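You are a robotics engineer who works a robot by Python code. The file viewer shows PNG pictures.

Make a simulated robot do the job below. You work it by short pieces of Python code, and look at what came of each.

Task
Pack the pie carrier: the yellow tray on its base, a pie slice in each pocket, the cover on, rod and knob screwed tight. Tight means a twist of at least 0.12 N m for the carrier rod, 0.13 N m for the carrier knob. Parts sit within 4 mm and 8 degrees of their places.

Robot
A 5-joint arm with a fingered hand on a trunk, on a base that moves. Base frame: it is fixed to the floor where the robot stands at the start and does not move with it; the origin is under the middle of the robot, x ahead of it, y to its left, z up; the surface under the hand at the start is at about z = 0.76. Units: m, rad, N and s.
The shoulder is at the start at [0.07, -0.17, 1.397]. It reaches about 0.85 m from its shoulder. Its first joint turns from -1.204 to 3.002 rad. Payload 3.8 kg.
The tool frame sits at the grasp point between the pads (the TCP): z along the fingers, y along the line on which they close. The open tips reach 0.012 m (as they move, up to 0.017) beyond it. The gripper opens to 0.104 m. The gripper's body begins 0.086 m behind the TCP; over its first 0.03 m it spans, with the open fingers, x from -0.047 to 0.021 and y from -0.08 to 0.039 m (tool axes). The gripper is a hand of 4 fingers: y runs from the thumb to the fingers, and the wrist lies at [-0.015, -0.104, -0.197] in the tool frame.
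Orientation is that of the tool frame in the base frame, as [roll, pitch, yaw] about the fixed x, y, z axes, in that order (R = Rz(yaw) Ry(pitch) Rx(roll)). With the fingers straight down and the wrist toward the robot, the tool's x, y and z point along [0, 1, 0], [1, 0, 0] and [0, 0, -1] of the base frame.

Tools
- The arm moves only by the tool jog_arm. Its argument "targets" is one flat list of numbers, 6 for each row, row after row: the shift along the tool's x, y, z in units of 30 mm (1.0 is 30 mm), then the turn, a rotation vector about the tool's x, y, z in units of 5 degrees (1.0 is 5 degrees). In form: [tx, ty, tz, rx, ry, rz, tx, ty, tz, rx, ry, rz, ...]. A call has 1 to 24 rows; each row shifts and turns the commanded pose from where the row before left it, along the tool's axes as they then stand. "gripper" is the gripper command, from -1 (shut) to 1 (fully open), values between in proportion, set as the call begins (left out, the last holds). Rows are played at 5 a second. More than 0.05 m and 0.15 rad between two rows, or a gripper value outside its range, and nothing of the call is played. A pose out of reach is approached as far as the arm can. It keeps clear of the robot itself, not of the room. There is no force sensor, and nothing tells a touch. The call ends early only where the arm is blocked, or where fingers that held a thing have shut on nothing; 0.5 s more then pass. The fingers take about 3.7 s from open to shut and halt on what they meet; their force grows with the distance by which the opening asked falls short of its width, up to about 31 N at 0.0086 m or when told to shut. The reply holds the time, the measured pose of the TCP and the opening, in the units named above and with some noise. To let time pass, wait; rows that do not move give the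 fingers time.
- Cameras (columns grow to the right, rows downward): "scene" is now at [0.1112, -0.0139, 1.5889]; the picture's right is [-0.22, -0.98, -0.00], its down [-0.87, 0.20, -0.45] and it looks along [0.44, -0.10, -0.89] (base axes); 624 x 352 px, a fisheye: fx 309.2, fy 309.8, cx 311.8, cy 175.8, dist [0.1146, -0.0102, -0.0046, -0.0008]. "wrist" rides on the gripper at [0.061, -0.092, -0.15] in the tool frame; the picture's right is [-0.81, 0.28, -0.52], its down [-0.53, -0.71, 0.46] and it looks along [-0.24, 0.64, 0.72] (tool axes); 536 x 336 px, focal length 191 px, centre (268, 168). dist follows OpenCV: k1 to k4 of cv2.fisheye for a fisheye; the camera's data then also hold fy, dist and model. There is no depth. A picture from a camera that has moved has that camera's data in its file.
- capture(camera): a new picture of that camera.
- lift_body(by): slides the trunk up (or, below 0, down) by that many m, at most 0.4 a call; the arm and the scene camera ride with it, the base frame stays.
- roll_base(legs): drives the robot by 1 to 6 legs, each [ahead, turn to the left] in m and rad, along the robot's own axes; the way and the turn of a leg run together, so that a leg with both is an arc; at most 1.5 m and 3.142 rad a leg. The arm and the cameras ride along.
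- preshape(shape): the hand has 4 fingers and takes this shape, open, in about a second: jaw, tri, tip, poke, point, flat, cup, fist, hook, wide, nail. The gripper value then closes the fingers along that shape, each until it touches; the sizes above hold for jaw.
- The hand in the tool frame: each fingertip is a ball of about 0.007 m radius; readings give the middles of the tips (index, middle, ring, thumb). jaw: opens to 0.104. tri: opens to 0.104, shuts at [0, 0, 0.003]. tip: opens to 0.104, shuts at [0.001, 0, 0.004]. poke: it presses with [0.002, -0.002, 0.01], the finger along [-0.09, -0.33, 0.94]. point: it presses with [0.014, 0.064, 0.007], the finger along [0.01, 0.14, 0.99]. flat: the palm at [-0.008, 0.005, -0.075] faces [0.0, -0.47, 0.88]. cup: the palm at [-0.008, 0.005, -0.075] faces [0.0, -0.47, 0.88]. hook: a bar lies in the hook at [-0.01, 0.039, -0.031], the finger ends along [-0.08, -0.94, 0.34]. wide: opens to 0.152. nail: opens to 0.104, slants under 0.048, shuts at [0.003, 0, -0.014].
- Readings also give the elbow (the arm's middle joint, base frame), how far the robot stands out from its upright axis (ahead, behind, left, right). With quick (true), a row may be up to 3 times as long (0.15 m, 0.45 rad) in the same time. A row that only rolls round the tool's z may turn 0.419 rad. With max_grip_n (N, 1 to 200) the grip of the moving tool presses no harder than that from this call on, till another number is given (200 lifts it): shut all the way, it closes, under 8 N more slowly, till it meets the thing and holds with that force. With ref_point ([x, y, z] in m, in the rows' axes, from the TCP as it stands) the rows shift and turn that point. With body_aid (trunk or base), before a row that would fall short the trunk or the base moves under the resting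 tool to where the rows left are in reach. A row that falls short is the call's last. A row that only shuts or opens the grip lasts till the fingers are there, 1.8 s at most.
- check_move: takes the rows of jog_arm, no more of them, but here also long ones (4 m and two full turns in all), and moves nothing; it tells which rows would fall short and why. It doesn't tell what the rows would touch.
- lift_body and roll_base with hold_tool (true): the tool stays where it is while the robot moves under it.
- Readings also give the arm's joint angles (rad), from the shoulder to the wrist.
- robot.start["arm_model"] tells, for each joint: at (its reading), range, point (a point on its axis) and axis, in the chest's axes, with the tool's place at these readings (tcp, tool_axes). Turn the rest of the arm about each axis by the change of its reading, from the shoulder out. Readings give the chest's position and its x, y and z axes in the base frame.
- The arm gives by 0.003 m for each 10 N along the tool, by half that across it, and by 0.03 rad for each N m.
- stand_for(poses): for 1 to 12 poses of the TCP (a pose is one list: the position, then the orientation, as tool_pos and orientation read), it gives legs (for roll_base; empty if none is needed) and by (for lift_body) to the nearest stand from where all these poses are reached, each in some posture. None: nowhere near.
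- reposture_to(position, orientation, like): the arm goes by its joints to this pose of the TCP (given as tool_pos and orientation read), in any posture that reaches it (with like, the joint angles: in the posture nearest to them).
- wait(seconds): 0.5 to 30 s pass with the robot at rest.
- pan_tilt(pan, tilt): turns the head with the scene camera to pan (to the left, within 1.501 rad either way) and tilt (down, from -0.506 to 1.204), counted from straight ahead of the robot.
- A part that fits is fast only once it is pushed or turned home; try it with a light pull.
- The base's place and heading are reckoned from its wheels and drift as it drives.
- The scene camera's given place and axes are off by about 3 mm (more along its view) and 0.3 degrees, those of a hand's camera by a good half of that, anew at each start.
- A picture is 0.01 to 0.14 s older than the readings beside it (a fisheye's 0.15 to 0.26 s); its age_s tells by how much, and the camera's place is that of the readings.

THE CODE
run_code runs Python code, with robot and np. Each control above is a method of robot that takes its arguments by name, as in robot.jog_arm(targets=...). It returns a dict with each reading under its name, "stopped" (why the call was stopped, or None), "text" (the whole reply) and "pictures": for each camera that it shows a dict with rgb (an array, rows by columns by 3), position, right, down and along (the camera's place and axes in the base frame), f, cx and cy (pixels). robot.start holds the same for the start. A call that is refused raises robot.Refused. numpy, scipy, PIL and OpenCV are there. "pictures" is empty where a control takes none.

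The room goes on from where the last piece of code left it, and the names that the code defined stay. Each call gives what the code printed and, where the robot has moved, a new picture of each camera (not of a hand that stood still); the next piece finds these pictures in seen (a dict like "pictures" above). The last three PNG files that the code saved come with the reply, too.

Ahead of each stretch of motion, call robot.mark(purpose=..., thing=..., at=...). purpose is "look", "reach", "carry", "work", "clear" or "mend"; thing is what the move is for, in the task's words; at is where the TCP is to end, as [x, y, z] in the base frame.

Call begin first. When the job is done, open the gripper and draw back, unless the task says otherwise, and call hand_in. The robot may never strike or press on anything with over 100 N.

Request:
begin()

```text
The code runs in /workdir/runs/start0.
time_s: 0.0
tool_pos: [0.4023, -0.1563, 1.0571]
orientation: [-3.141, 0.001, 1.569]
width: 0.1036
shape: jaw
fingertips: [[0.0062, 0.0578, 0.0024], [-0.011, 0.0597, 0.0037], [-0.0283, 0.0585, -0.0002], [-0.0002, -0.0587, 0.0025]]
joint angles: [-0.019, 0.002, 0.0, 2.459, 0.0, -1.796, 0.002]
elbow: [0.0935, -0.1733, 1.0575]
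trunk travel left (down, up): [-0.849, 0.091]
robot x, y, heading: [0.0018, -0.0007, 0.002]
stands out: [0.479, 0.272, 0.309, 0.309]
chest position: [-0.0008, -0.0004, 1.3969]
chest axes: [[1.0, 0.0, 0.0], [0.0, 1.0, 0.0001], [0.0, -0.0001, 1.0]]
head pan, tilt: [-0.22, 1.107]
at 0 s; pictures: scene, wrist
```

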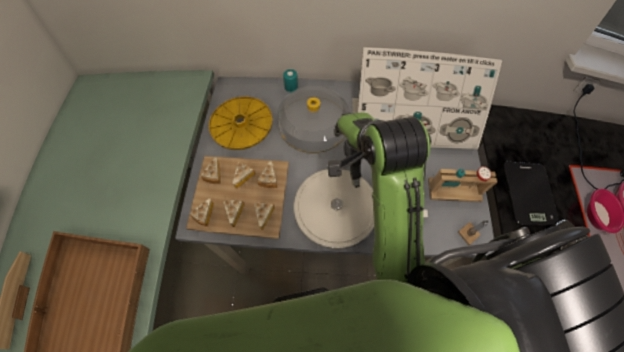

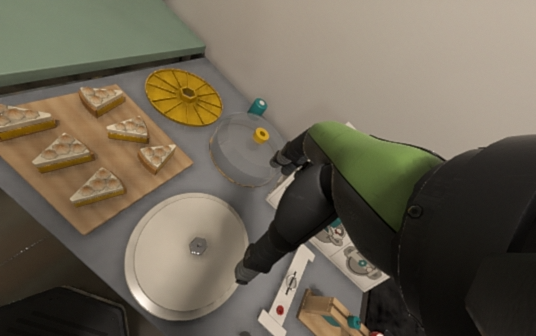

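```python
import cv2, numpy as np
from PIL import Image
print(robot.start.keys())
print(robot.start['arm_model'])
for k,v in robot.start['pictures'].items():
    print(k,{a:b for a,b in v.items() if a!='rgb'})
def save(p,name,box=None,s=3):
    im=p['rgb'] if isinstance(p,dict) else p
    if box: im=im[box[1]:box[3],box[0]:box[2]]
    Image.fromarray(cv2.resize(im,None,fx=s,fy=s,interpolation=cv2.INTER_CUBIC)).save(name)
P0=robot.start['pictures']
save(P0['scene'],'a.png',(160,40,400,270),5)
save(P0['scene'],'b.png',(330,40,570,270),5)
save(P0['wrist'],'c.png',None,3)
```

```text
dict_keys(['stopped', 'text', 'time_s', 'tool_pos', 'orientation', 'width', 'shape', 'fingertips', 'joint angles', 'elbow', 'trunk travel left (down, up)', 'robot x, y, heading', 'stands out', 'chest position', 'chest axes', 'head pan, tilt', 'pictures', 'arm_model'])
{'at': [-0.01868, 0.00244, 0.0, 2.45987, 0.0, -1.79542, 0.0014], 'range': [[-1.15192, 2.96706], [-0.40143, 2.56563], [0.0, 0.0], [0.03491, 2.51327], [0.0, 0.0], [-2.00713, 2.00713], [-3.00197, 3.00197]], 'point': [[0.07, -0.1002, 0.0001], [0.07, -0.1694, 0.0001], [0.0681, -0.1697, -0.1018], [0.0933, -0.1703, -0.3399], [0.1744, -0.1701, -0.2897], [0.2986, -0.1698, -0.1423], [0.3317, -0.1699, -0.1862]], 'axis': [[0.0, -1.0, 0.0001], [-0.9998, 0.0, 0.0186], [0.0, 0.0, 0.0], [0.0, -1.0, 0.0025], [0.0, 0.0, 0.0], [0.0, -1.0, 0.0025], [0.6018, -0.002, -0.7987]], 'slides': [False, False, False, False, False, False, False], 'tcp': [0.4031, -0.1552, -0.3396], 'tool_axes': [[0.0011, 1.0, -0.0017], [1.0, -0.0011, -0.0001], [-0.0001, -0.0017, -1.0]]}
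scene {'position': array([ 0.1112, -0.0139,  1.5889]), 'right': array([-2.185e-01, -9.758e-01, -1.000e-04]), 'down': array([-0.8725,  0.1954, -0.4478]), 'along': array([ 0.437 , -0.0977, -0.8942]), 'f': 309.2, 'cx': 311.8, 'cy': 175.8, 'fy': 309.8, 'dist': array([ 0.1146, -0.0102, -0.0046, -0.0008]), 'model': 'fisheye', 'age_s': 0.209}
wrist {'position': array([ 0.3113, -0.094 ,  1.2078]), 'right': array([ 0.2728, -0.8102,  0.5187]), 'down': array([-0.7137, -0.532 , -0.4556]), 'along': array([ 0.6451, -0.2459, -0.7235]), 'f': 190.6, 'cx': 268.0, 'cy': 168.0, 'age_s': 0.031}
at 0 s; pictures: a.png, b.png, c.png
```

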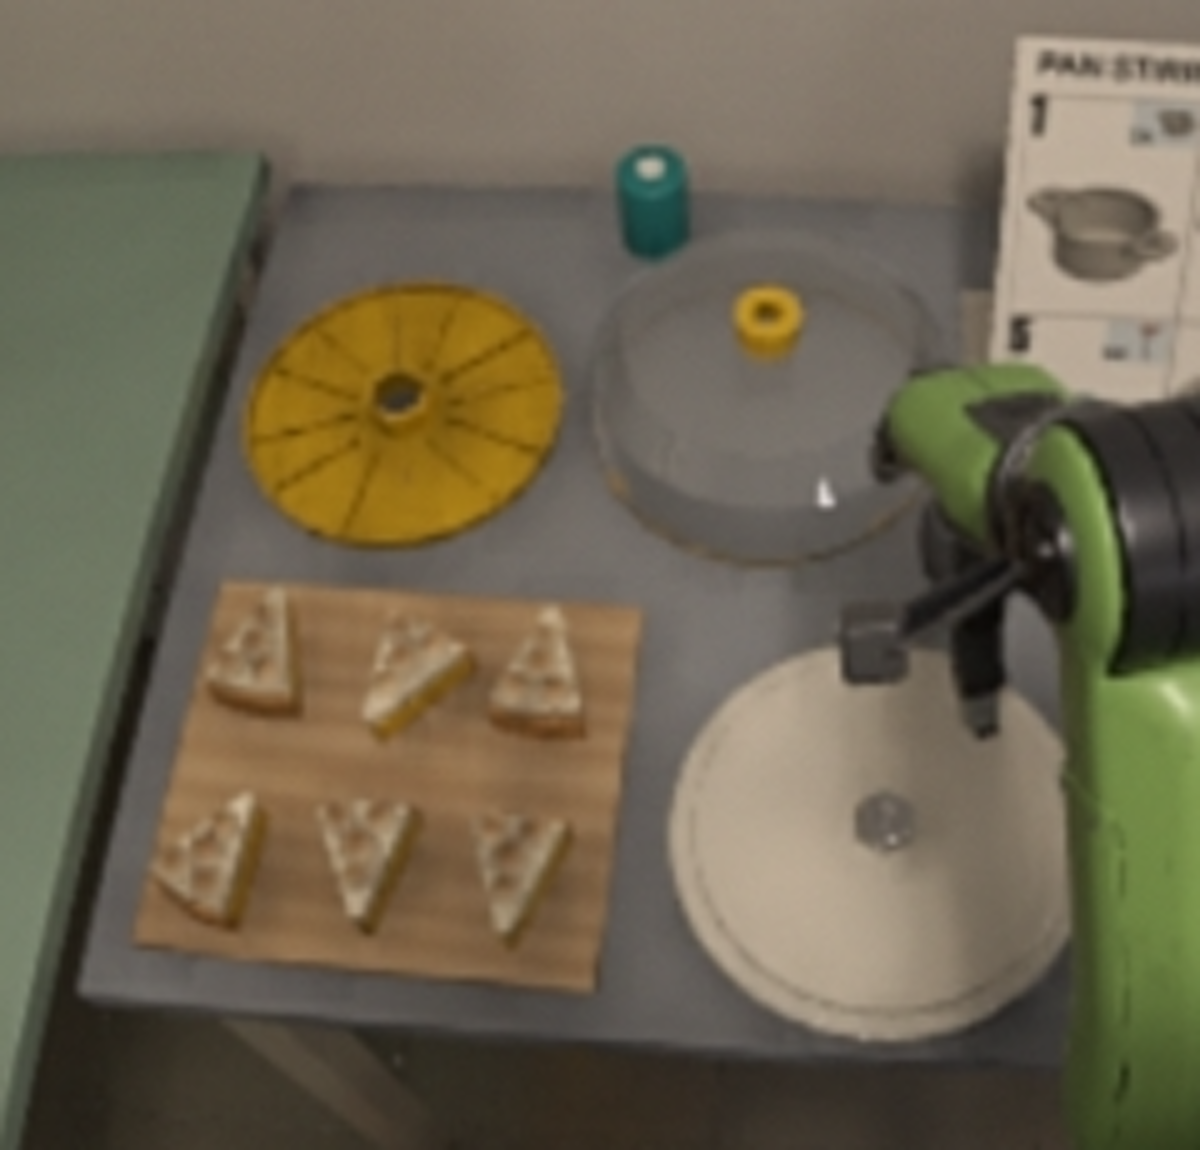

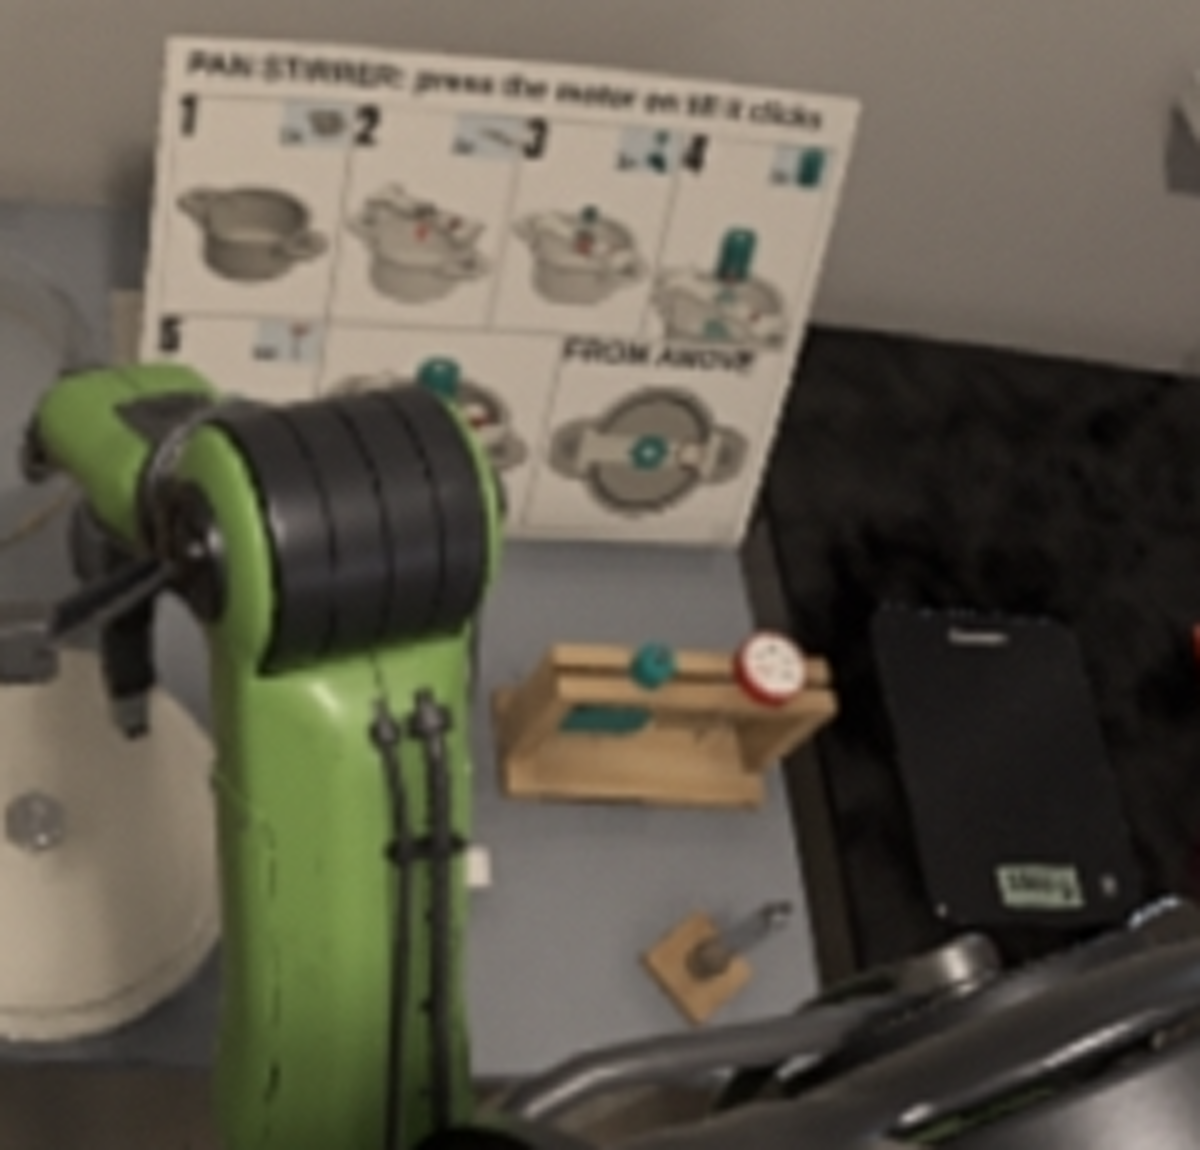

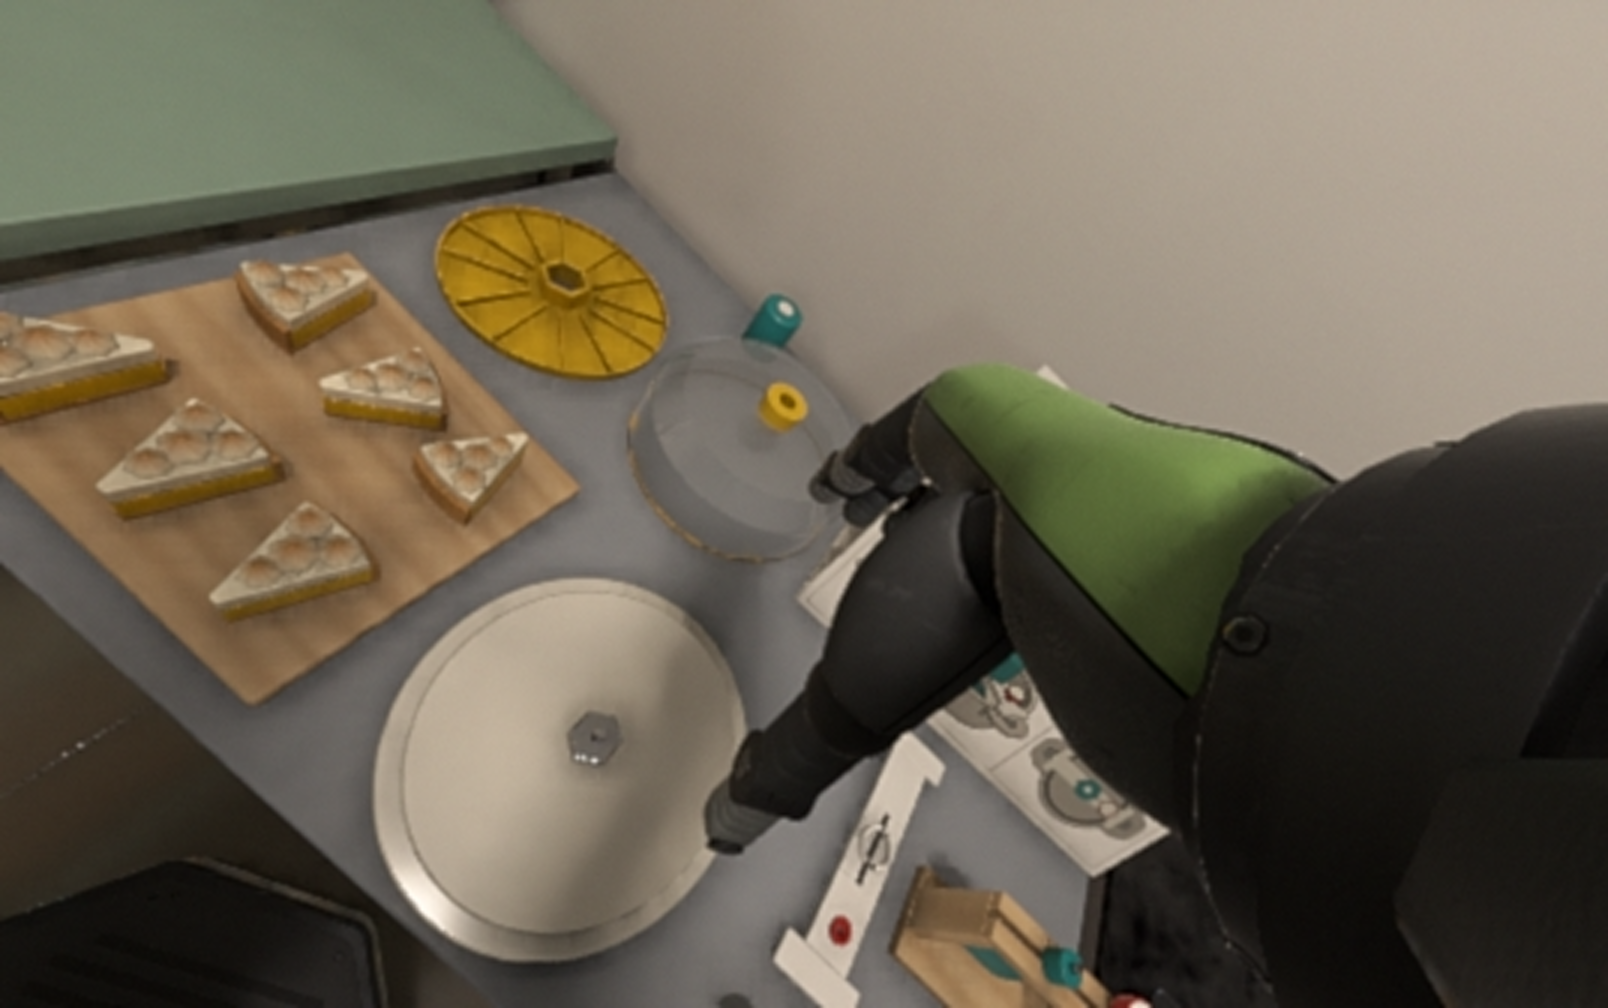

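```python
from scipy.spatial.transform import Rotation as Rot
from scipy.optimize import least_squares
np.set_printoptions(precision=4,suppress=True,linewidth=160)
def cap(cam,n=6):
    ps=[robot.capture(camera=cam) for _ in range(n)]
    global last
    last=ps[-1]
    ps=[p['pictures'][cam] for p in ps]
    o=dict(ps[-1])
    o['rgb']=np.mean([p['rgb'].astype(float) for p in ps],0).round().astype(np.uint8)
    for k in ['position','right','down','along']:
        o[k]=np.mean([p[k] for p in ps],0)
    return o
def camR(p): return np.array([p['right'],p['down'],p['along']])
def proj(p,X):
    X=np.asarray(X,float); c=(X-p['position'])@camR(p).T
    if p.get('model')=='fisheye':
        r=np.hypot(c[...,0],c[...,1]); th=np.arctan2(r,c[...,2]); k=p['dist']
        td=th*(1+k[0]*th**2+k[1]*th**4+k[2]*th**6+k[3]*th**8); s=td/np.maximum(r,1e-9)
        return np.stack([p['cx']+p['f']*c[...,0]*s,p['cy']+p['fy']*c[...,1]*s],-1)
    return np.stack([p['cx']+p['f']*c[...,0]/c[...,2],p['cy']+p['f']*c[...,1]/c[...,2]],-1)
def ray(p,uv):
    u,v=uv
    if p.get('model')=='fisheye':
        x=(u-p['cx'])/p['f']; y=(v-p['cy'])/p['fy']; td=np.hypot(x,y); th=td; k=p['dist']
        for _ in range(20): th=td/(1+k[0]*th**2+k[1]*th**4+k[2]*th**6+k[3]*th**8)
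        c=np.array([x/max(td,1e-9)*np.sin(th),y/max(td,1e-9)*np.sin(th),np.cos(th)])
    else:
        c=np.array([(u-p['cx'])/p['f'],(v-p['cy'])/p['f'],1]); c/=np.linalg.norm(c)
    return c@camR(p)
def onz(p,uv,z):
    d=ray(p,uv); return p['position']+d*(z-p['position'][2])/d[2]
def tri(*pv):
    A=np.zeros((3,3));b=np.zeros(3)
    for p,uv in pv:
        d=ray(p,uv);d=d/np.linalg.norm(d);M=np.eye(3)-np.outer(d,d);A+=M;b+=M@p['position']
    X=np.linalg.solve(A,b)
    return X,[np.round(proj(p,X)-uv,1) for p,uv in pv]
def ortho(p,z,x0,x1,y0,y1,res=0.0005,grid=0.05,name=None):
    xs=np.arange(x1,x0,-res); ys=np.arange(y1,y0,-res)
    X=np.stack([*np.meshgrid(xs,ys,indexing='ij'),np.full((len(xs),len(ys)),z)],-1)
    uv=proj(p,X).astype(np.float32)
    im=cv2.remap(p['rgb'],uv[...,0],uv[...,1],cv2.INTER_CUBIC)
    if grid:
        ov=im.copy()
        for x in np.arange(np.ceil(x0/grid)*grid,x1,grid):
            r=int(round((x1-x)/res)); cv2.line(ov,(0,r),(im.shape[1],r),(0,255,255),1); cv2.putText(im,'%.2f'%x,(2,r-2),0,0.45,(255,255,255),1);cv2.putText(ov,'%.2f'%x,(2,r-2),0,0.45,(255,255,255),1)
        for y in np.arange(np.ceil(y0/grid)*grid,y1,grid):
            c=int(round((y1-y)/res)); cv2.line(ov,(c,0),(c,im.shape[0]),(0,255,255),1); cv2.putText(im,'%.2f'%y,(c+2,12),0,0.45,(255,255,255),1);cv2.putText(ov,'%.2f'%y,(c+2,12),0,0.45,(255,255,255),1)
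        im=cv2.addWeighted(im,0.75,ov,0.25,0)
    if name: Image.fromarray(im).save(name)
    return im
S0=cap('scene',10); W0=cap('wrist',10)
print(last['text'])
def A(u,v): return (160+(u+.5)/5-.5,40+(v+.5)/5-.5)
def C(u,v): return ((u+.5)/3-.5,(v+.5)/3-.5)
for n,a,c in [('board c1',(642,607),(579,489)),('board c2',(595,990),(252,704)),('board c3',(222,581),(350,253)),('boss',(885,820),(597,736)),('trayhub',(399,394),(565,276)),('coverhub',(768,313),(788,401)),('motor',(650,166),(786,309)),('tablecorner',(292,185),(615,174))]:
    print(n,tri((S0,A(*a)),(W0,C(*c))))
ortho(S0,0.76,0.15,0.9,-0.65,0.4,0.0008,name='a.png')
ortho(W0,0.76,0.15,0.9,-0.65,0.4,0.0008,name='b.png')
save(S0,'c.png',None,2.5)
```

```text
taken
board c1 (array([ 0.607 , -0.046 ,  0.7189]), [array([ 0. , -0.5]), array([-0.4,  0.4])])
board c2 (array([0.3572, 0.0269, 0.7358]), [array([0.2, 0.2]), array([-0. , -0.5])])
board c3 (array([0.6748, 0.2193, 0.7448]), [array([ 0.1, -1. ]), array([-1.1,  0.7])])
boss (array([ 0.4235, -0.1627,  0.7319]), [array([ 1.1, -0.1]), array([-1.2, -0.8])])
trayhub (array([0.7728, 0.0829, 0.7749]), [array([ 0.5, -1. ]), array([-1.3,  0.3])])
coverhub (array([ 0.6949, -0.1526,  0.8789]), [array([ 1.3, -0.4]), array([-1.4, -0.7])])
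motor (array([ 0.8875, -0.1137,  0.8239]), [array([ 1.2, -0.5]), array([-1.2, -0.5])])
tablecorner (array([1.0215, 0.1512, 0.7422]), [array([ 0.3, -0.4]), array([-0.6,  0. ])])
at 0 s; pictures: a.png, b.png, c.png
```

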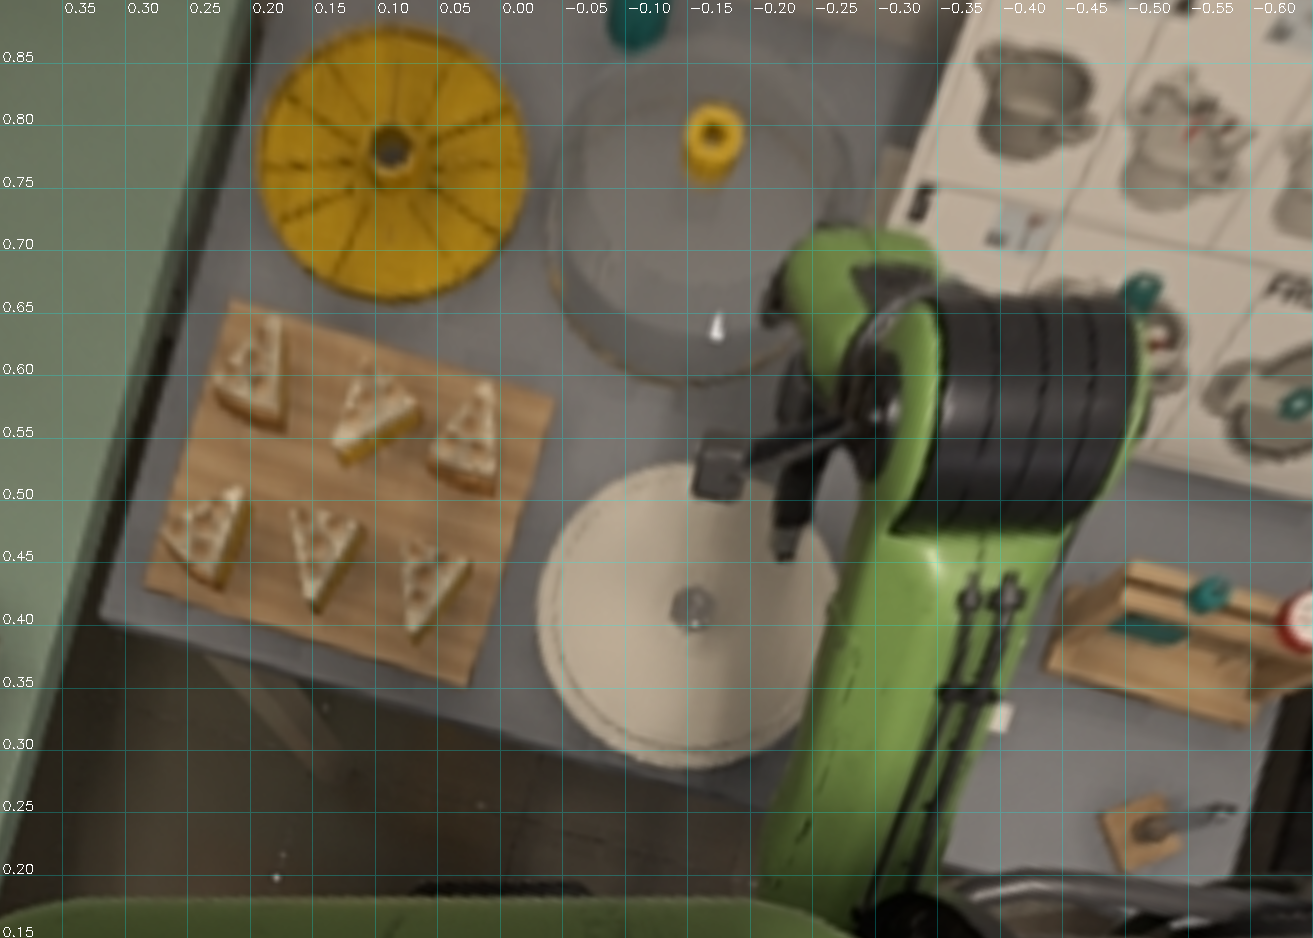

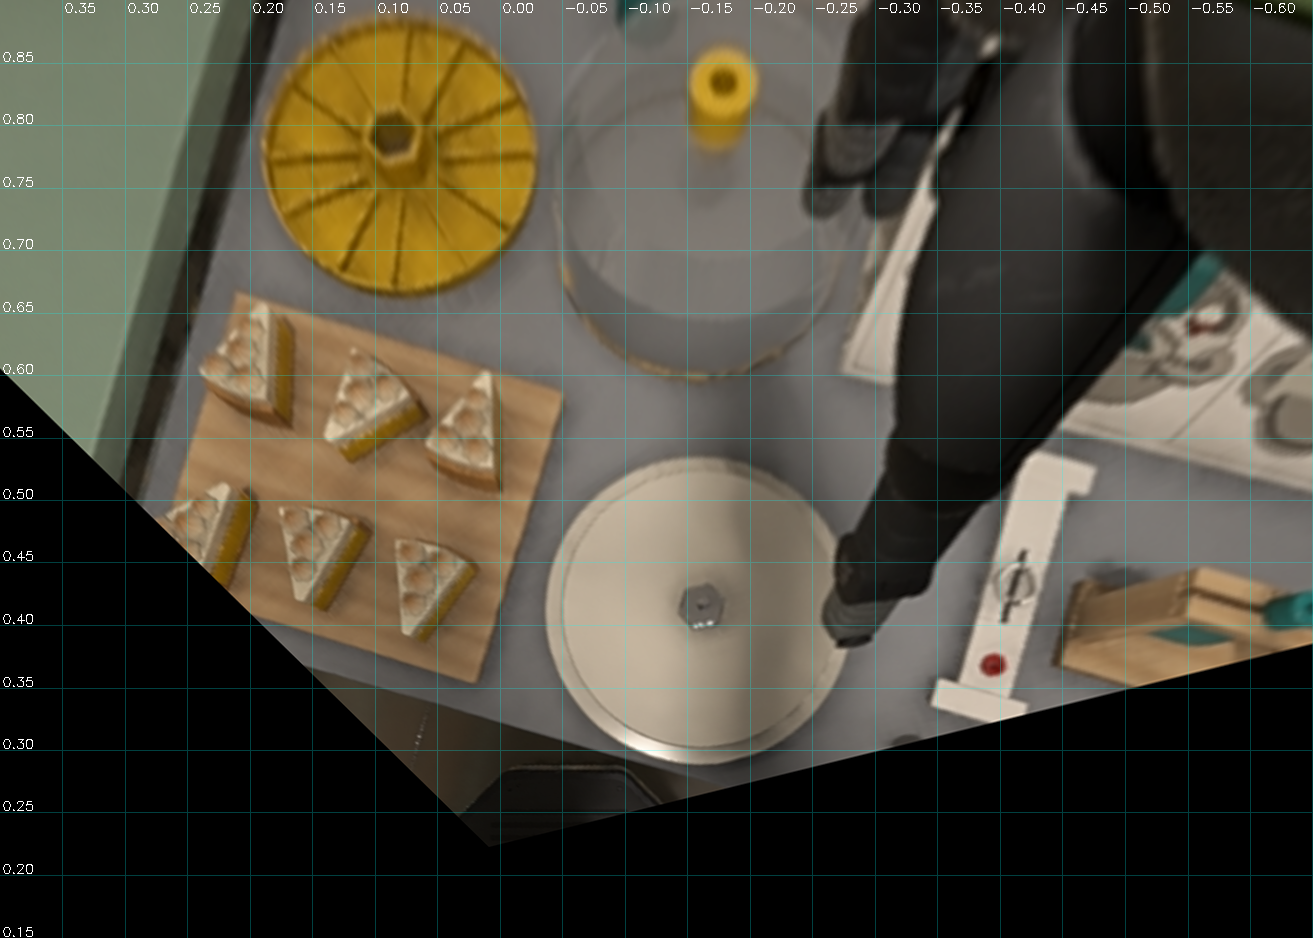

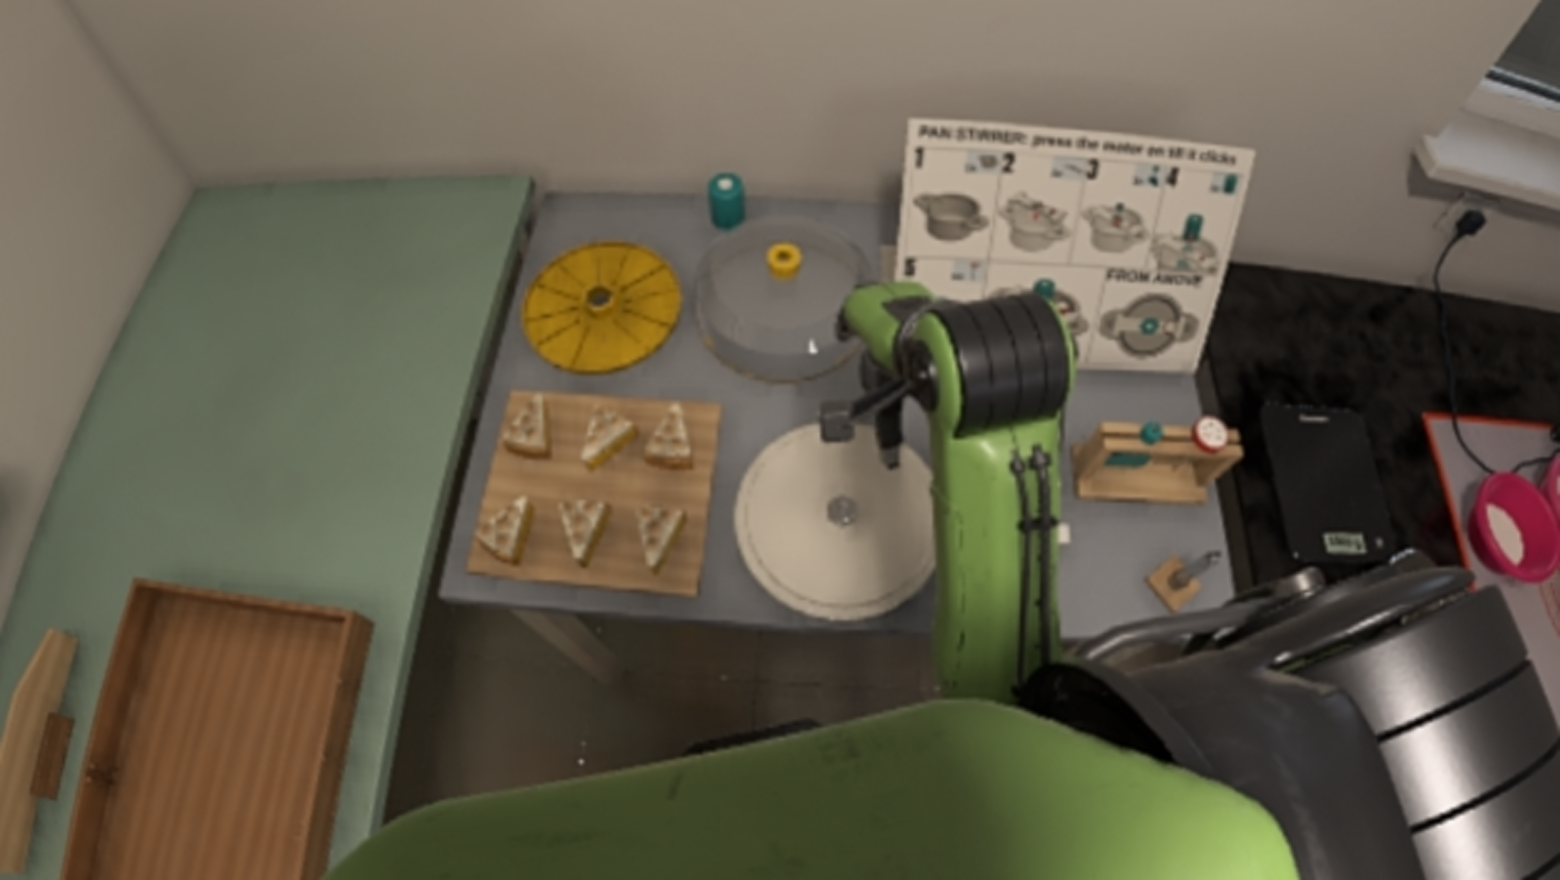

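```python
AM=robot.start['arm_model']
JI=[0,1,3,5,6]
Q0=np.array(AM['at'])[JI]; QR=np.array(AM['range'])[JI]; JP=np.array(AM['point'])[JI]; JA=np.array(AM['axis'])[JI]; JA/=np.linalg.norm(JA,axis=1)[:,None]
def rv(v): return cv2.Rodrigues(np.asarray(v,float))[0]
def lg(R): return Rot.from_matrix(R).as_rotvec()
def Rz(a): return rv([0,0,a])
TR0=Rot.from_matrix(np.array(AM['tool_axes']).T).as_matrix(); TP0=np.array(AM['tcp'])
def fk(q,full=False):
    R=np.eye(3);t=np.zeros(3);pts=[]
    for i in range(5):
        pts.append(R@JP[i]+t)
        Ri=rv(JA[i]*(q[i]-Q0[i])); t=R@(JP[i]-Ri@JP[i])+t; R=R@Ri
    if full: return R@TP0+t,R@TR0,pts
    return R@TP0+t,R@TR0
ROLL=TR0.T@JA[4]; print('roll axis in tool',ROLL,'pt',TR0.T@(JP[4]-TP0),TR0.T@(JP[3]-TP0))
for yaw in [1,2,3,4,6,10,20]:
    print(yaw,robot.check_move(targets=[0,0,1,0,0,yaw/5])['text'])
for t in [0.3,1,2]:
    print('lat',t,robot.check_move(targets=[t,0,1,0,0,0])['text'])
for yaw in [-60,-30,0,30,60]:
    print(yaw,robot.stand_for(poses=[[0.41,-0.155,0.8,np.pi,0,np.pi/2+np.radians(yaw)]])['text'])
print(tri((S0,A(263,153)),(W0,C(615,139))))
```

```text
roll axis in tool [0.     0.6019 0.7986] pt [-0.015  -0.0714 -0.1534] [-0.0151 -0.1045 -0.1973]
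1 every row is in reach
fingertips at the last pose, as now bent (base frame): [[0.461, -0.15, 1.024], [0.462, -0.167, 1.023], [0.462, -0.184, 1.027], [0.344, -0.154, 1.025]]
2 would fall short: row 1 (row 1: the arm can't take that pose from this posture; short by 0.01 m and 0.017 rad; no clear posture reaches the last pose from here; with body_aid the robot looks for a place from which the rows are in reach)
fingertips at the last pose, as now bent (base frame): [[0.461, -0.151, 1.024], [0.462, -0.168, 1.023], [0.461, -0.185, 1.027], [0.344, -0.153, 1.025]]
3 would fall short: row 1 (row 1: the arm can't take that pose from this posture; short by 0.02 m and 0.035 rad; no clear posture reaches the last pose from here; with body_aid the robot looks for a place from which the rows are in reach)
fingertips at the last pose, as now bent (base frame): [[0.461, -0.152, 1.024], [0.461, -0.17, 1.023], [0.461, -0.186, 1.027], [0.344, -0.152, 1.025]]
4 would fall short: row 1 (row 1: the arm can't take that pose from this posture; short by 0.02 m and 0.052 rad; no clear posture reaches the last pose from here; with body_aid the robot looks for a place from which the rows are in reach)
fingertips at the last pose, as now bent (base frame): [[0.461, -0.154, 1.024], [0.461, -0.171, 1.023], [0.46, -0.187, 1.027], [0.344, -0.151, 1.025]]
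6 would fall short: row 1 (row 1: the arm can't take that pose from this posture; short by 0.025 m and 0.087 rad; no clear posture reaches the last pose from here; with body_aid the robot looks for a place from which the rows are in reach)
fingertips at the last pose, as now bent (base frame): [[0.461, -0.156, 1.024], [0.461, -0.173, 1.023], [0.459, -0.189, 1.027], [0.344, -0.149, 1.025]]
10 would fall short: row 1 (row 1: the arm can't take that pose from this posture; short by 0.027 m and 0.157 rad; no clear posture reaches the last pose from here; with body_aid the robot looks for a place from which the rows are in reach)
fingertips at the last pose, as now bent (base frame): [[0.461, -0.16, 1.024], [0.459, -0.177, 1.023], [0.456, -0.193, 1.027], [0.345, -0.145, 1.025]]
20 would fall short: row 1 (row 1: the arm can't take that pose from this posture; short by 0.029 m and 0.332 rad; no clear posture reaches the last pose from here; with body_aid the robot looks for a place from which the rows are in reach)
fingertips at the last pose, as now bent (base frame): [[0.46, -0.17, 1.024], [0.455, -0.186, 1.023], [0.449, -0.202, 1.027], [0.348, -0.135, 1.025]]
lat 0.3 would fall short: row 1 (row 1: the arm can't take that pose from this posture; short by 0.011 m and 0.017 rad; no clear posture reaches the last pose from here; it does with the base -0.3 m ahead and 0.0 to the left and the trunk moved by -0.3; with body_aid the robot looks for a place from which the rows are in reach)
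fingertips at the last pose, as now bent (base frame): [[0.461, -0.14, 1.024], [0.462, -0.157, 1.023], [0.462, -0.174, 1.027], [0.344, -0.146, 1.025]]
lat 1 would fall short: row 1 (row 1: the arm can't take that pose from this posture; short by 0.038 m and 0.0 rad; no clear posture reaches the last pose from here; with body_aid the robot looks for a place from which the rows are in reach)
fingertips at the last pose, as now bent (base frame): [[0.461, -0.119, 1.024], [0.462, -0.136, 1.023], [0.462, -0.153, 1.027], [0.344, -0.125, 1.025]]
lat 2 would fall short: row 1 (row 1: the arm can't take that pose from this posture; short by 0.064 m and 0.0 rad; no clear posture reaches the last pose from here; with body_aid the robot looks for a place from which the rows are in reach)
fingertips at the last pose, as now bent (base frame): [[0.461, -0.089, 1.024], [0.462, -0.106, 1.023], [0.462, -0.123, 1.027], [0.344, -0.095, 1.025]]
-60 legs: [[0.0, -0.785], [-0.1061, 0.0], [0.0, 1.309]]
by: -0.1
-30 legs: [[0.0, 1.25], [0.2372, 0.0], [0.0, -1.25]]
by: 0.0
0 legs: []
by: 0.0
30 legs: [[0.0, -0.785], [-0.1061, 0.0], [0.0, 0.785]]
by: -0.4
60 legs: None
by: None
(array([1.0187, 0.1631, 0.7832]), [array([ 0.4, -0.6]), array([-0.8,  0. ])])
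at 0 s; pictures: scene, wrist
```

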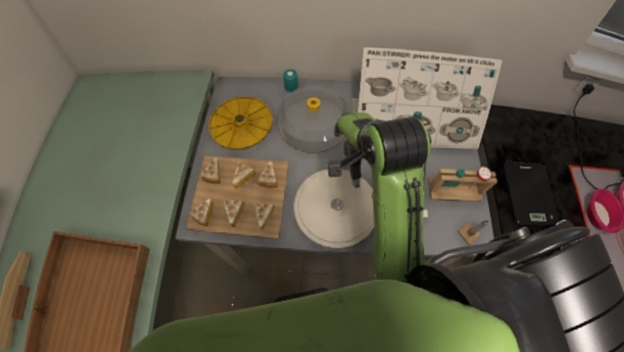

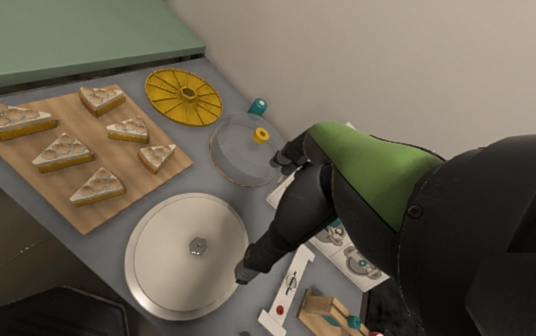

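```python
def Rdown(A):  # tool z down, tool y at azimuth A
    return Rz(A)@np.array([[0,1,0],[1,0,0],[0,0,-1.]]).T
# tool-down family: sample q1,q2 -> solve q4+q6,q7 ; then q4 free
rows=[]
for q1 in np.arange(-0.6,1.6,0.1):
  for q2 in np.arange(-0.39,1.2,0.03):
    f=lambda x:fk([q1,q2,1.0,x[0]-1.0,x[1]])[1][:,2]-[0,0,-1]
    for init in ([0.64-q1,0],[-0.64-q1,2.9],[-0.64-q1,-2.9]):
        s=least_squares(f,init,max_nfev=25)
        if s.cost>1e-8 or abs(s.x[1])>2.98: continue
        for q4 in np.arange(0.3,2.5,0.15):
            q6=s.x[0]-q4
            if abs(q6)>2: continue
            p,R,pts=fk([q1,q2,q4,q6,s.x[1]],True)
            H=0.785-p[2]
            if H>1.48: continue
            rows.append([np.hypot(p[0],p[1]),np.degrees(np.arctan2(R[1,1],R[0,1])-np.arctan2(p[1],p[0])),H,p[0],p[1],q1,q2,q4,q6,s.x[1],pts[2][2]+H,np.hypot(*pts[2][:2])])
rows=np.array(rows); rows[:,1]=(rows[:,1]+180)%360-180
print(len(rows))
im=np.full((760,1100,3),255,np.uint8)
for r in rows:
    c=cv2.applyColorMap(np.uint8([[np.clip((r[2]-0.9)/0.6*255,0,255)]]),cv2.COLORMAP_JET)[0,0][::-1]
    cv2.circle(im,(int(10+(r[1]+180)*3),int(750-(r[0]-0.1)*1000)),2,tuple(int(x) for x in c),-1)
for a in range(-180,181,30): cv2.line(im,(10+(a+180)*3,0),(10+(a+180)*3,760),(0,0,0),1); cv2.putText(im,str(a),(12+(a+180)*3,12),0,0.45,(0,0,0))
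for d in np.arange(0.2,0.85,0.1): cv2.line(im,(0,int(750-(d-.1)*1000)),(1100,int(750-(d-.1)*1000)),(0,0,0),1); cv2.putText(im,'%.1f'%d,(12,int(748-(d-.1)*1000)),0,0.45,(0,0,0))
Image.fromarray(im).save('a.png')
for uv in [(212,71),(170,250),(150,345)]: print(onz(S0,uv,0.80))
```

```text
10620
[0.993  0.1621 0.8   ]
[0.3626 0.3211 0.8   ]
[0.1245 0.3976 0.8   ]
at 0 s; pictures: a.png
```

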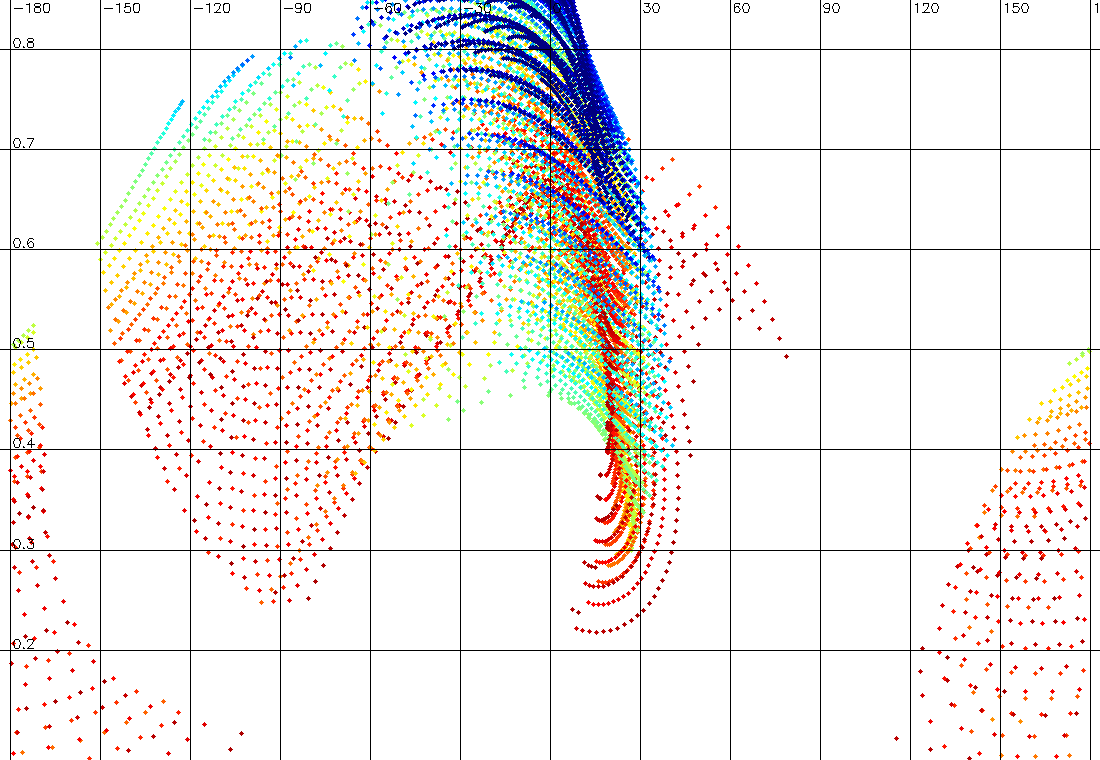

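```python
import math,time
def rv(v):
    x,y,z=v; t=math.sqrt(x*x+y*y+z*z)
    if t<1e-12: return np.eye(3)
    x/=t;y/=t;z/=t;c=math.cos(t);s=math.sin(t);C_=1-c
    return np.array([[c+x*x*C_,x*y*C_-z*s,x*z*C_+y*s],[y*x*C_+z*s,c+y*y*C_,y*z*C_-x*s],[z*x*C_-y*s,z*y*C_+x*s,c+z*z*C_]])
def lg(R):
    v=np.array([R[2,1]-R[1,2],R[0,2]-R[2,0],R[1,0]-R[0,1]])/2; s=math.sqrt(v@v); c=(R[0,0]+R[1,1]+R[2,2]-1)/2
    if s<1e-9: return v
    return v*math.atan2(s,c)/s
LO=QR[:,0]+0.03; HI=QR[:,1]-0.03; LO[2]=0.35
def stand(p,R,b,H,seeds=None):
    """solve heading and q for world pose at base xy b and shoulder height H"""
    p=np.array(p); out=[]
    be=math.atan2(p[1]-b[1],p[0]-b[0])
    def f(x):
        pp,RR=fk(x[:5]); Z=Rz(x[5])
        return np.r_[Z@pp+[b[0],b[1],H]-p,0.3*lg(Z@RR@R.T)]
    for sd in seeds or [[0.4,0.1,1.3,-1,0,be+0.4],[0.4,0.7,1.3,-1.3,0.8,be+0.9],[0.4,0.7,1.1,-1.6,1.7,be+0.8],[0.4,0.3,0.9,-1.8,2.6,be+0.5]]:
        s=least_squares(f,np.clip(sd,np.r_[LO+1e-3,-9],np.r_[HI-1e-3,9]),bounds=(np.r_[LO,-9.1],np.r_[HI,9.1]),max_nfev=40)
        if s.cost<1e-8 and not any(np.abs(s.x-o).max()<0.02 for o in out): out.append(s.x)
    return out
def fam(name,p,R,b,Hs=np.arange(1.0,1.49,0.06)):
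    print(name)
    for H in Hs:
        for x in stand(p,R,b,H): print('   H %.2f h %.0f'%(H,np.degrees(x[5])),np.round(x[:5],2),'elbow z %.2f'%(fk(x[:5],True)[2][2][2]+H))
t=time.time()
for a in [16,-14,-74]: fam('tray %d'%a,[0.772,0.085,0.775],Rdown(np.radians(a)),(0,0))
for a in [-6,-36,-96]: fam('place %d'%a,[0.41,-0.155,0.79],Rdown(np.radians(a)),(0,0))
for a in [-6,-36,-96,-156]: fam('place back %d'%a,[0.41,-0.155,0.79],Rdown(np.radians(a)),(-0.1,0))
print(time.time()-t)
```

```text
tray 16
   H 1.00 h 20 [ 1.08  0.05  0.97 -1.41  0.04] elbow z 0.87
   H 1.06 h 20 [ 1.    0.05  0.92 -1.28  0.04] elbow z 0.90
   H 1.12 h 20 [ 0.96  0.05  0.8  -1.11  0.05] elbow z 0.95
   H 1.18 h 21 [ 0.96  0.05  0.59 -0.9   0.05] elbow z 1.01
tray -14
   H 1.00 h 46 [ 0.81  0.59  1.35 -1.73  0.69] elbow z 0.83
   H 1.06 h 45 [ 0.71  0.57  1.31 -1.6   0.75] elbow z 0.86
   H 1.12 h 46 [ 0.62  0.57  1.24 -1.46  0.81] elbow z 0.90
   H 1.18 h 48 [ 0.55  0.57  1.13 -1.31  0.87] elbow z 0.95
   H 1.24 h 51 [ 0.49  0.58  0.97 -1.13  0.94] elbow z 1.00
   H 1.30 h 55 [ 0.47  0.61  0.74 -0.91  1.01] elbow z 1.06
tray -74
   H 1.12 h 66 [ 0.68  0.86  0.82 -1.85  1.76] elbow z 0.97
   H 1.18 h 67 [ 0.66  0.83  0.62 -1.66  1.82] elbow z 1.02
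place -6
   H 1.18 h 9 [-0.21  0.23  2.4  -1.58  0.37] elbow z 0.85
place -36
   H 1.24 h 46 [-0.94  0.98  2.37 -1.6   2.19] elbow z 1.10
place -96
   H 1.36 h 41 [-0.32  0.43  1.75 -1.92  2.42] elbow z 1.06
   H 1.42 h 44 [-0.32  0.4   1.52 -1.71  2.48] elbow z 1.11
   H 1.48 h 49 [-0.27  0.37  1.22 -1.49  2.52] elbow z 1.17
place back -6
   H 1.12 h 5 [ 0.23  0.13  2.17 -1.77  0.21] elbow z 0.80
   H 1.18 h 6 [ 0.11  0.15  2.08 -1.56  0.25] elbow z 0.85
   H 1.24 h 9 [ 0.01  0.19  1.96 -1.34  0.31] elbow z 0.91
   H 1.30 h 13 [-0.07  0.25  1.81 -1.14  0.42] elbow z 0.97
   H 1.36 h 26 [-0.27  0.46  1.69 -0.91  0.8 ] elbow z 1.06
   H 1.36 h 30 [-0.35  0.54  1.71 -0.89  0.94] elbow z 1.08
place back -36
   H 1.18 h 27 [-0.12  0.61  2.2  -1.82  1.26] elbow z 0.90
   H 1.24 h 32 [-0.29  0.67  2.09 -1.62  1.44] elbow z 0.98
   H 1.30 h 40 [-0.47  0.73  1.94 -1.42  1.68] elbow z 1.06
   H 1.36 h 52 [-0.67  0.78  1.75 -1.21  1.99] elbow z 1.15
place back -96
   H 1.36 h 39 [-0.04  0.48  1.44 -1.84  2.27] elbow z 1.06
   H 1.42 h 43 [-0.03  0.46  1.18 -1.63  2.32] elbow z 1.11
   H 1.48 h 47 [ 0.05  0.44  0.82 -1.36  2.36] elbow z 1.17
place back -156
   H 1.36 h 18 [ 0.6   0.19  0.65 -1.89  2.88] elbow z 1.10
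3.4288721084594727
at 0 s; pictures: none, as the robot has not moved
```

```python
def hcat(*ims,name='a.png'):
    h=max(i.shape[0] for i in ims)
    Image.fromarray(np.hstack([np.pad(i,((0,h-i.shape[0]),(0,4),(0,0))) for i in ims])).save(name)
def crop(p,box,s):
    im=p['rgb'][box[1]:box[3],box[0]:box[2]]
    return cv2.resize(im,None,fx=s,fy=s,interpolation=cv2.INTER_CUBIC)
hcat(crop(W0,(138,60,230,134),10),crop(W0,(182,230,216,264),16),name='a.png')
hcat(crop(S0,(450,205,505,255),14),crop(S0,(322,190,352,220),14),name='b.png')
hcat(ortho(W0,0.785,0.72,0.82,0.03,0.13,0.0002,0.01),ortho(W0,0.78,0.36,0.46,-0.21,-0.11,0.0002,0.01),name='c.png')
print(last.keys())
```

```text
dict_keys(['stopped', 'text', 'taken', 'pictures'])
at 0 s; pictures: a.png, b.png, c.png
```

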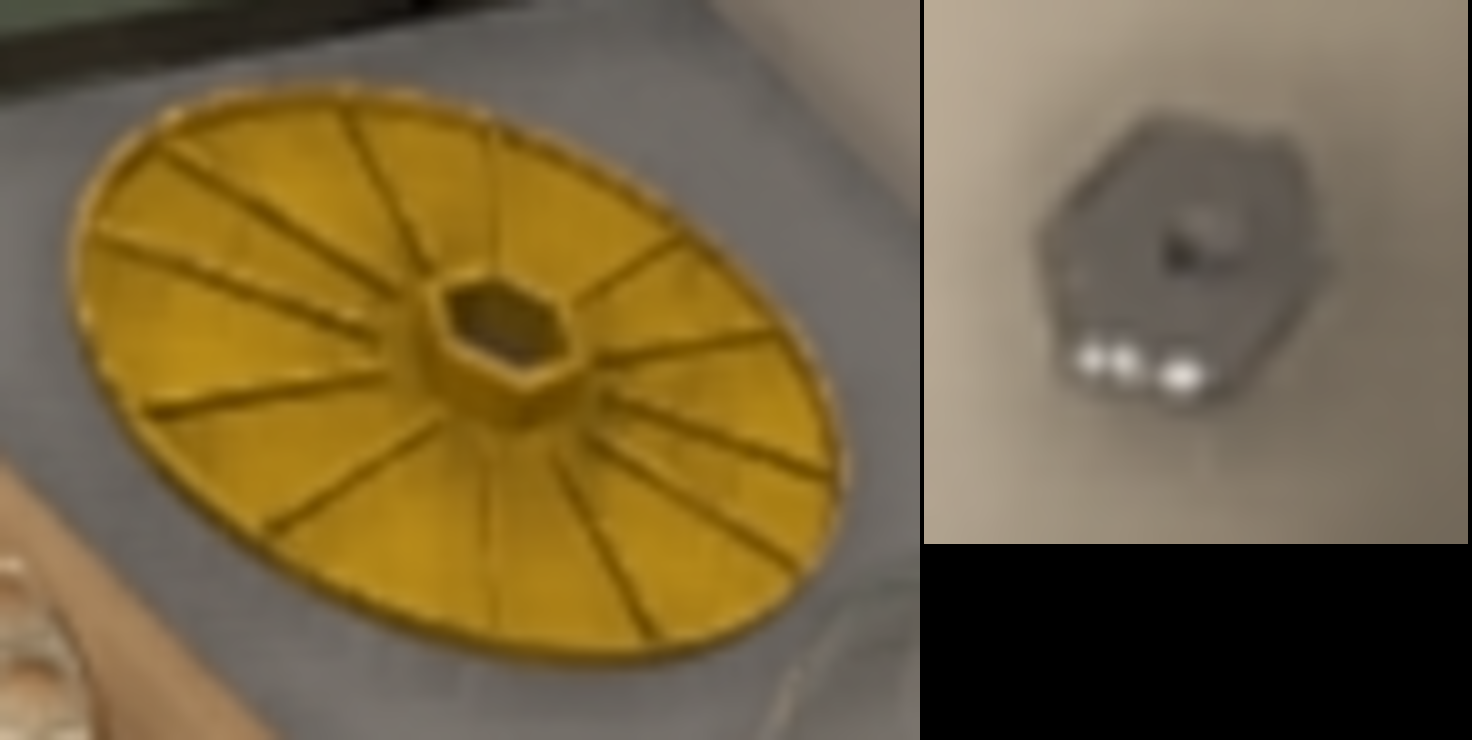

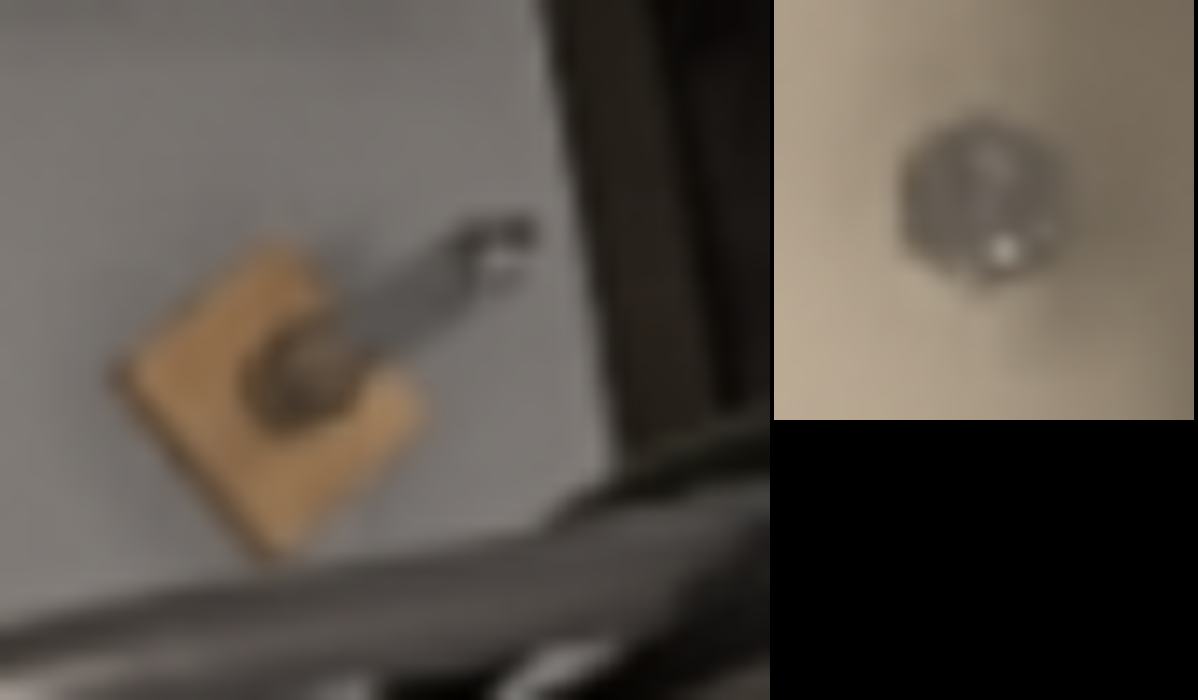

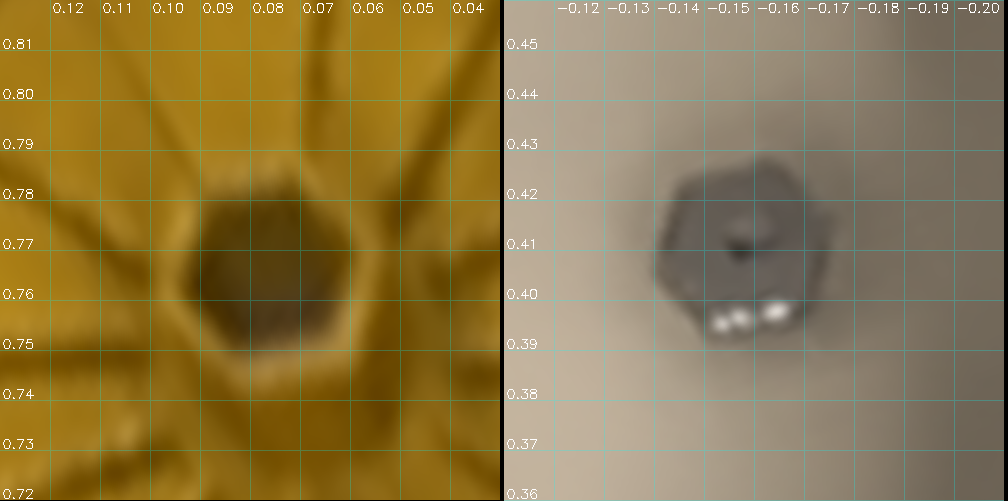

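```python
def height(p,uvb,uvt,zb):
    B=onz(p,uvb,zb); s=least_squares(lambda z:proj(p,[B[0],B[1],z[0]])-uvt,[zb+0.02]); return B,s.x[0],s.fun
print(height(W0,C(125,518),C(108,500),0.765)); print(height(W0,C(291,350),C(287,325),0.765)); print(height(W0,C(466,522),C(469,505),0.765))
ortho(W0,0.787,0.35,0.67,-0.05,0.29,0.0004,0.02,name='a.png')
ortho(S0,0.787,0.35,0.67,-0.05,0.29,0.0004,0.02,name='b.png')
```

```text
(array([0.4111, 0.1373, 0.765 ]), np.float64(0.7891425508029379), array([ 0.6501, -0.5056]))
(array([0.5577, 0.1662, 0.765 ]), np.float64(0.791425247120783), array([-0.3131,  0.0632]))
(array([ 0.5072, -0.0013,  0.765 ]), np.float64(0.7925200857581042), array([0.1779, 0.0368]))
at 0 s; pictures: a.png, b.png
```

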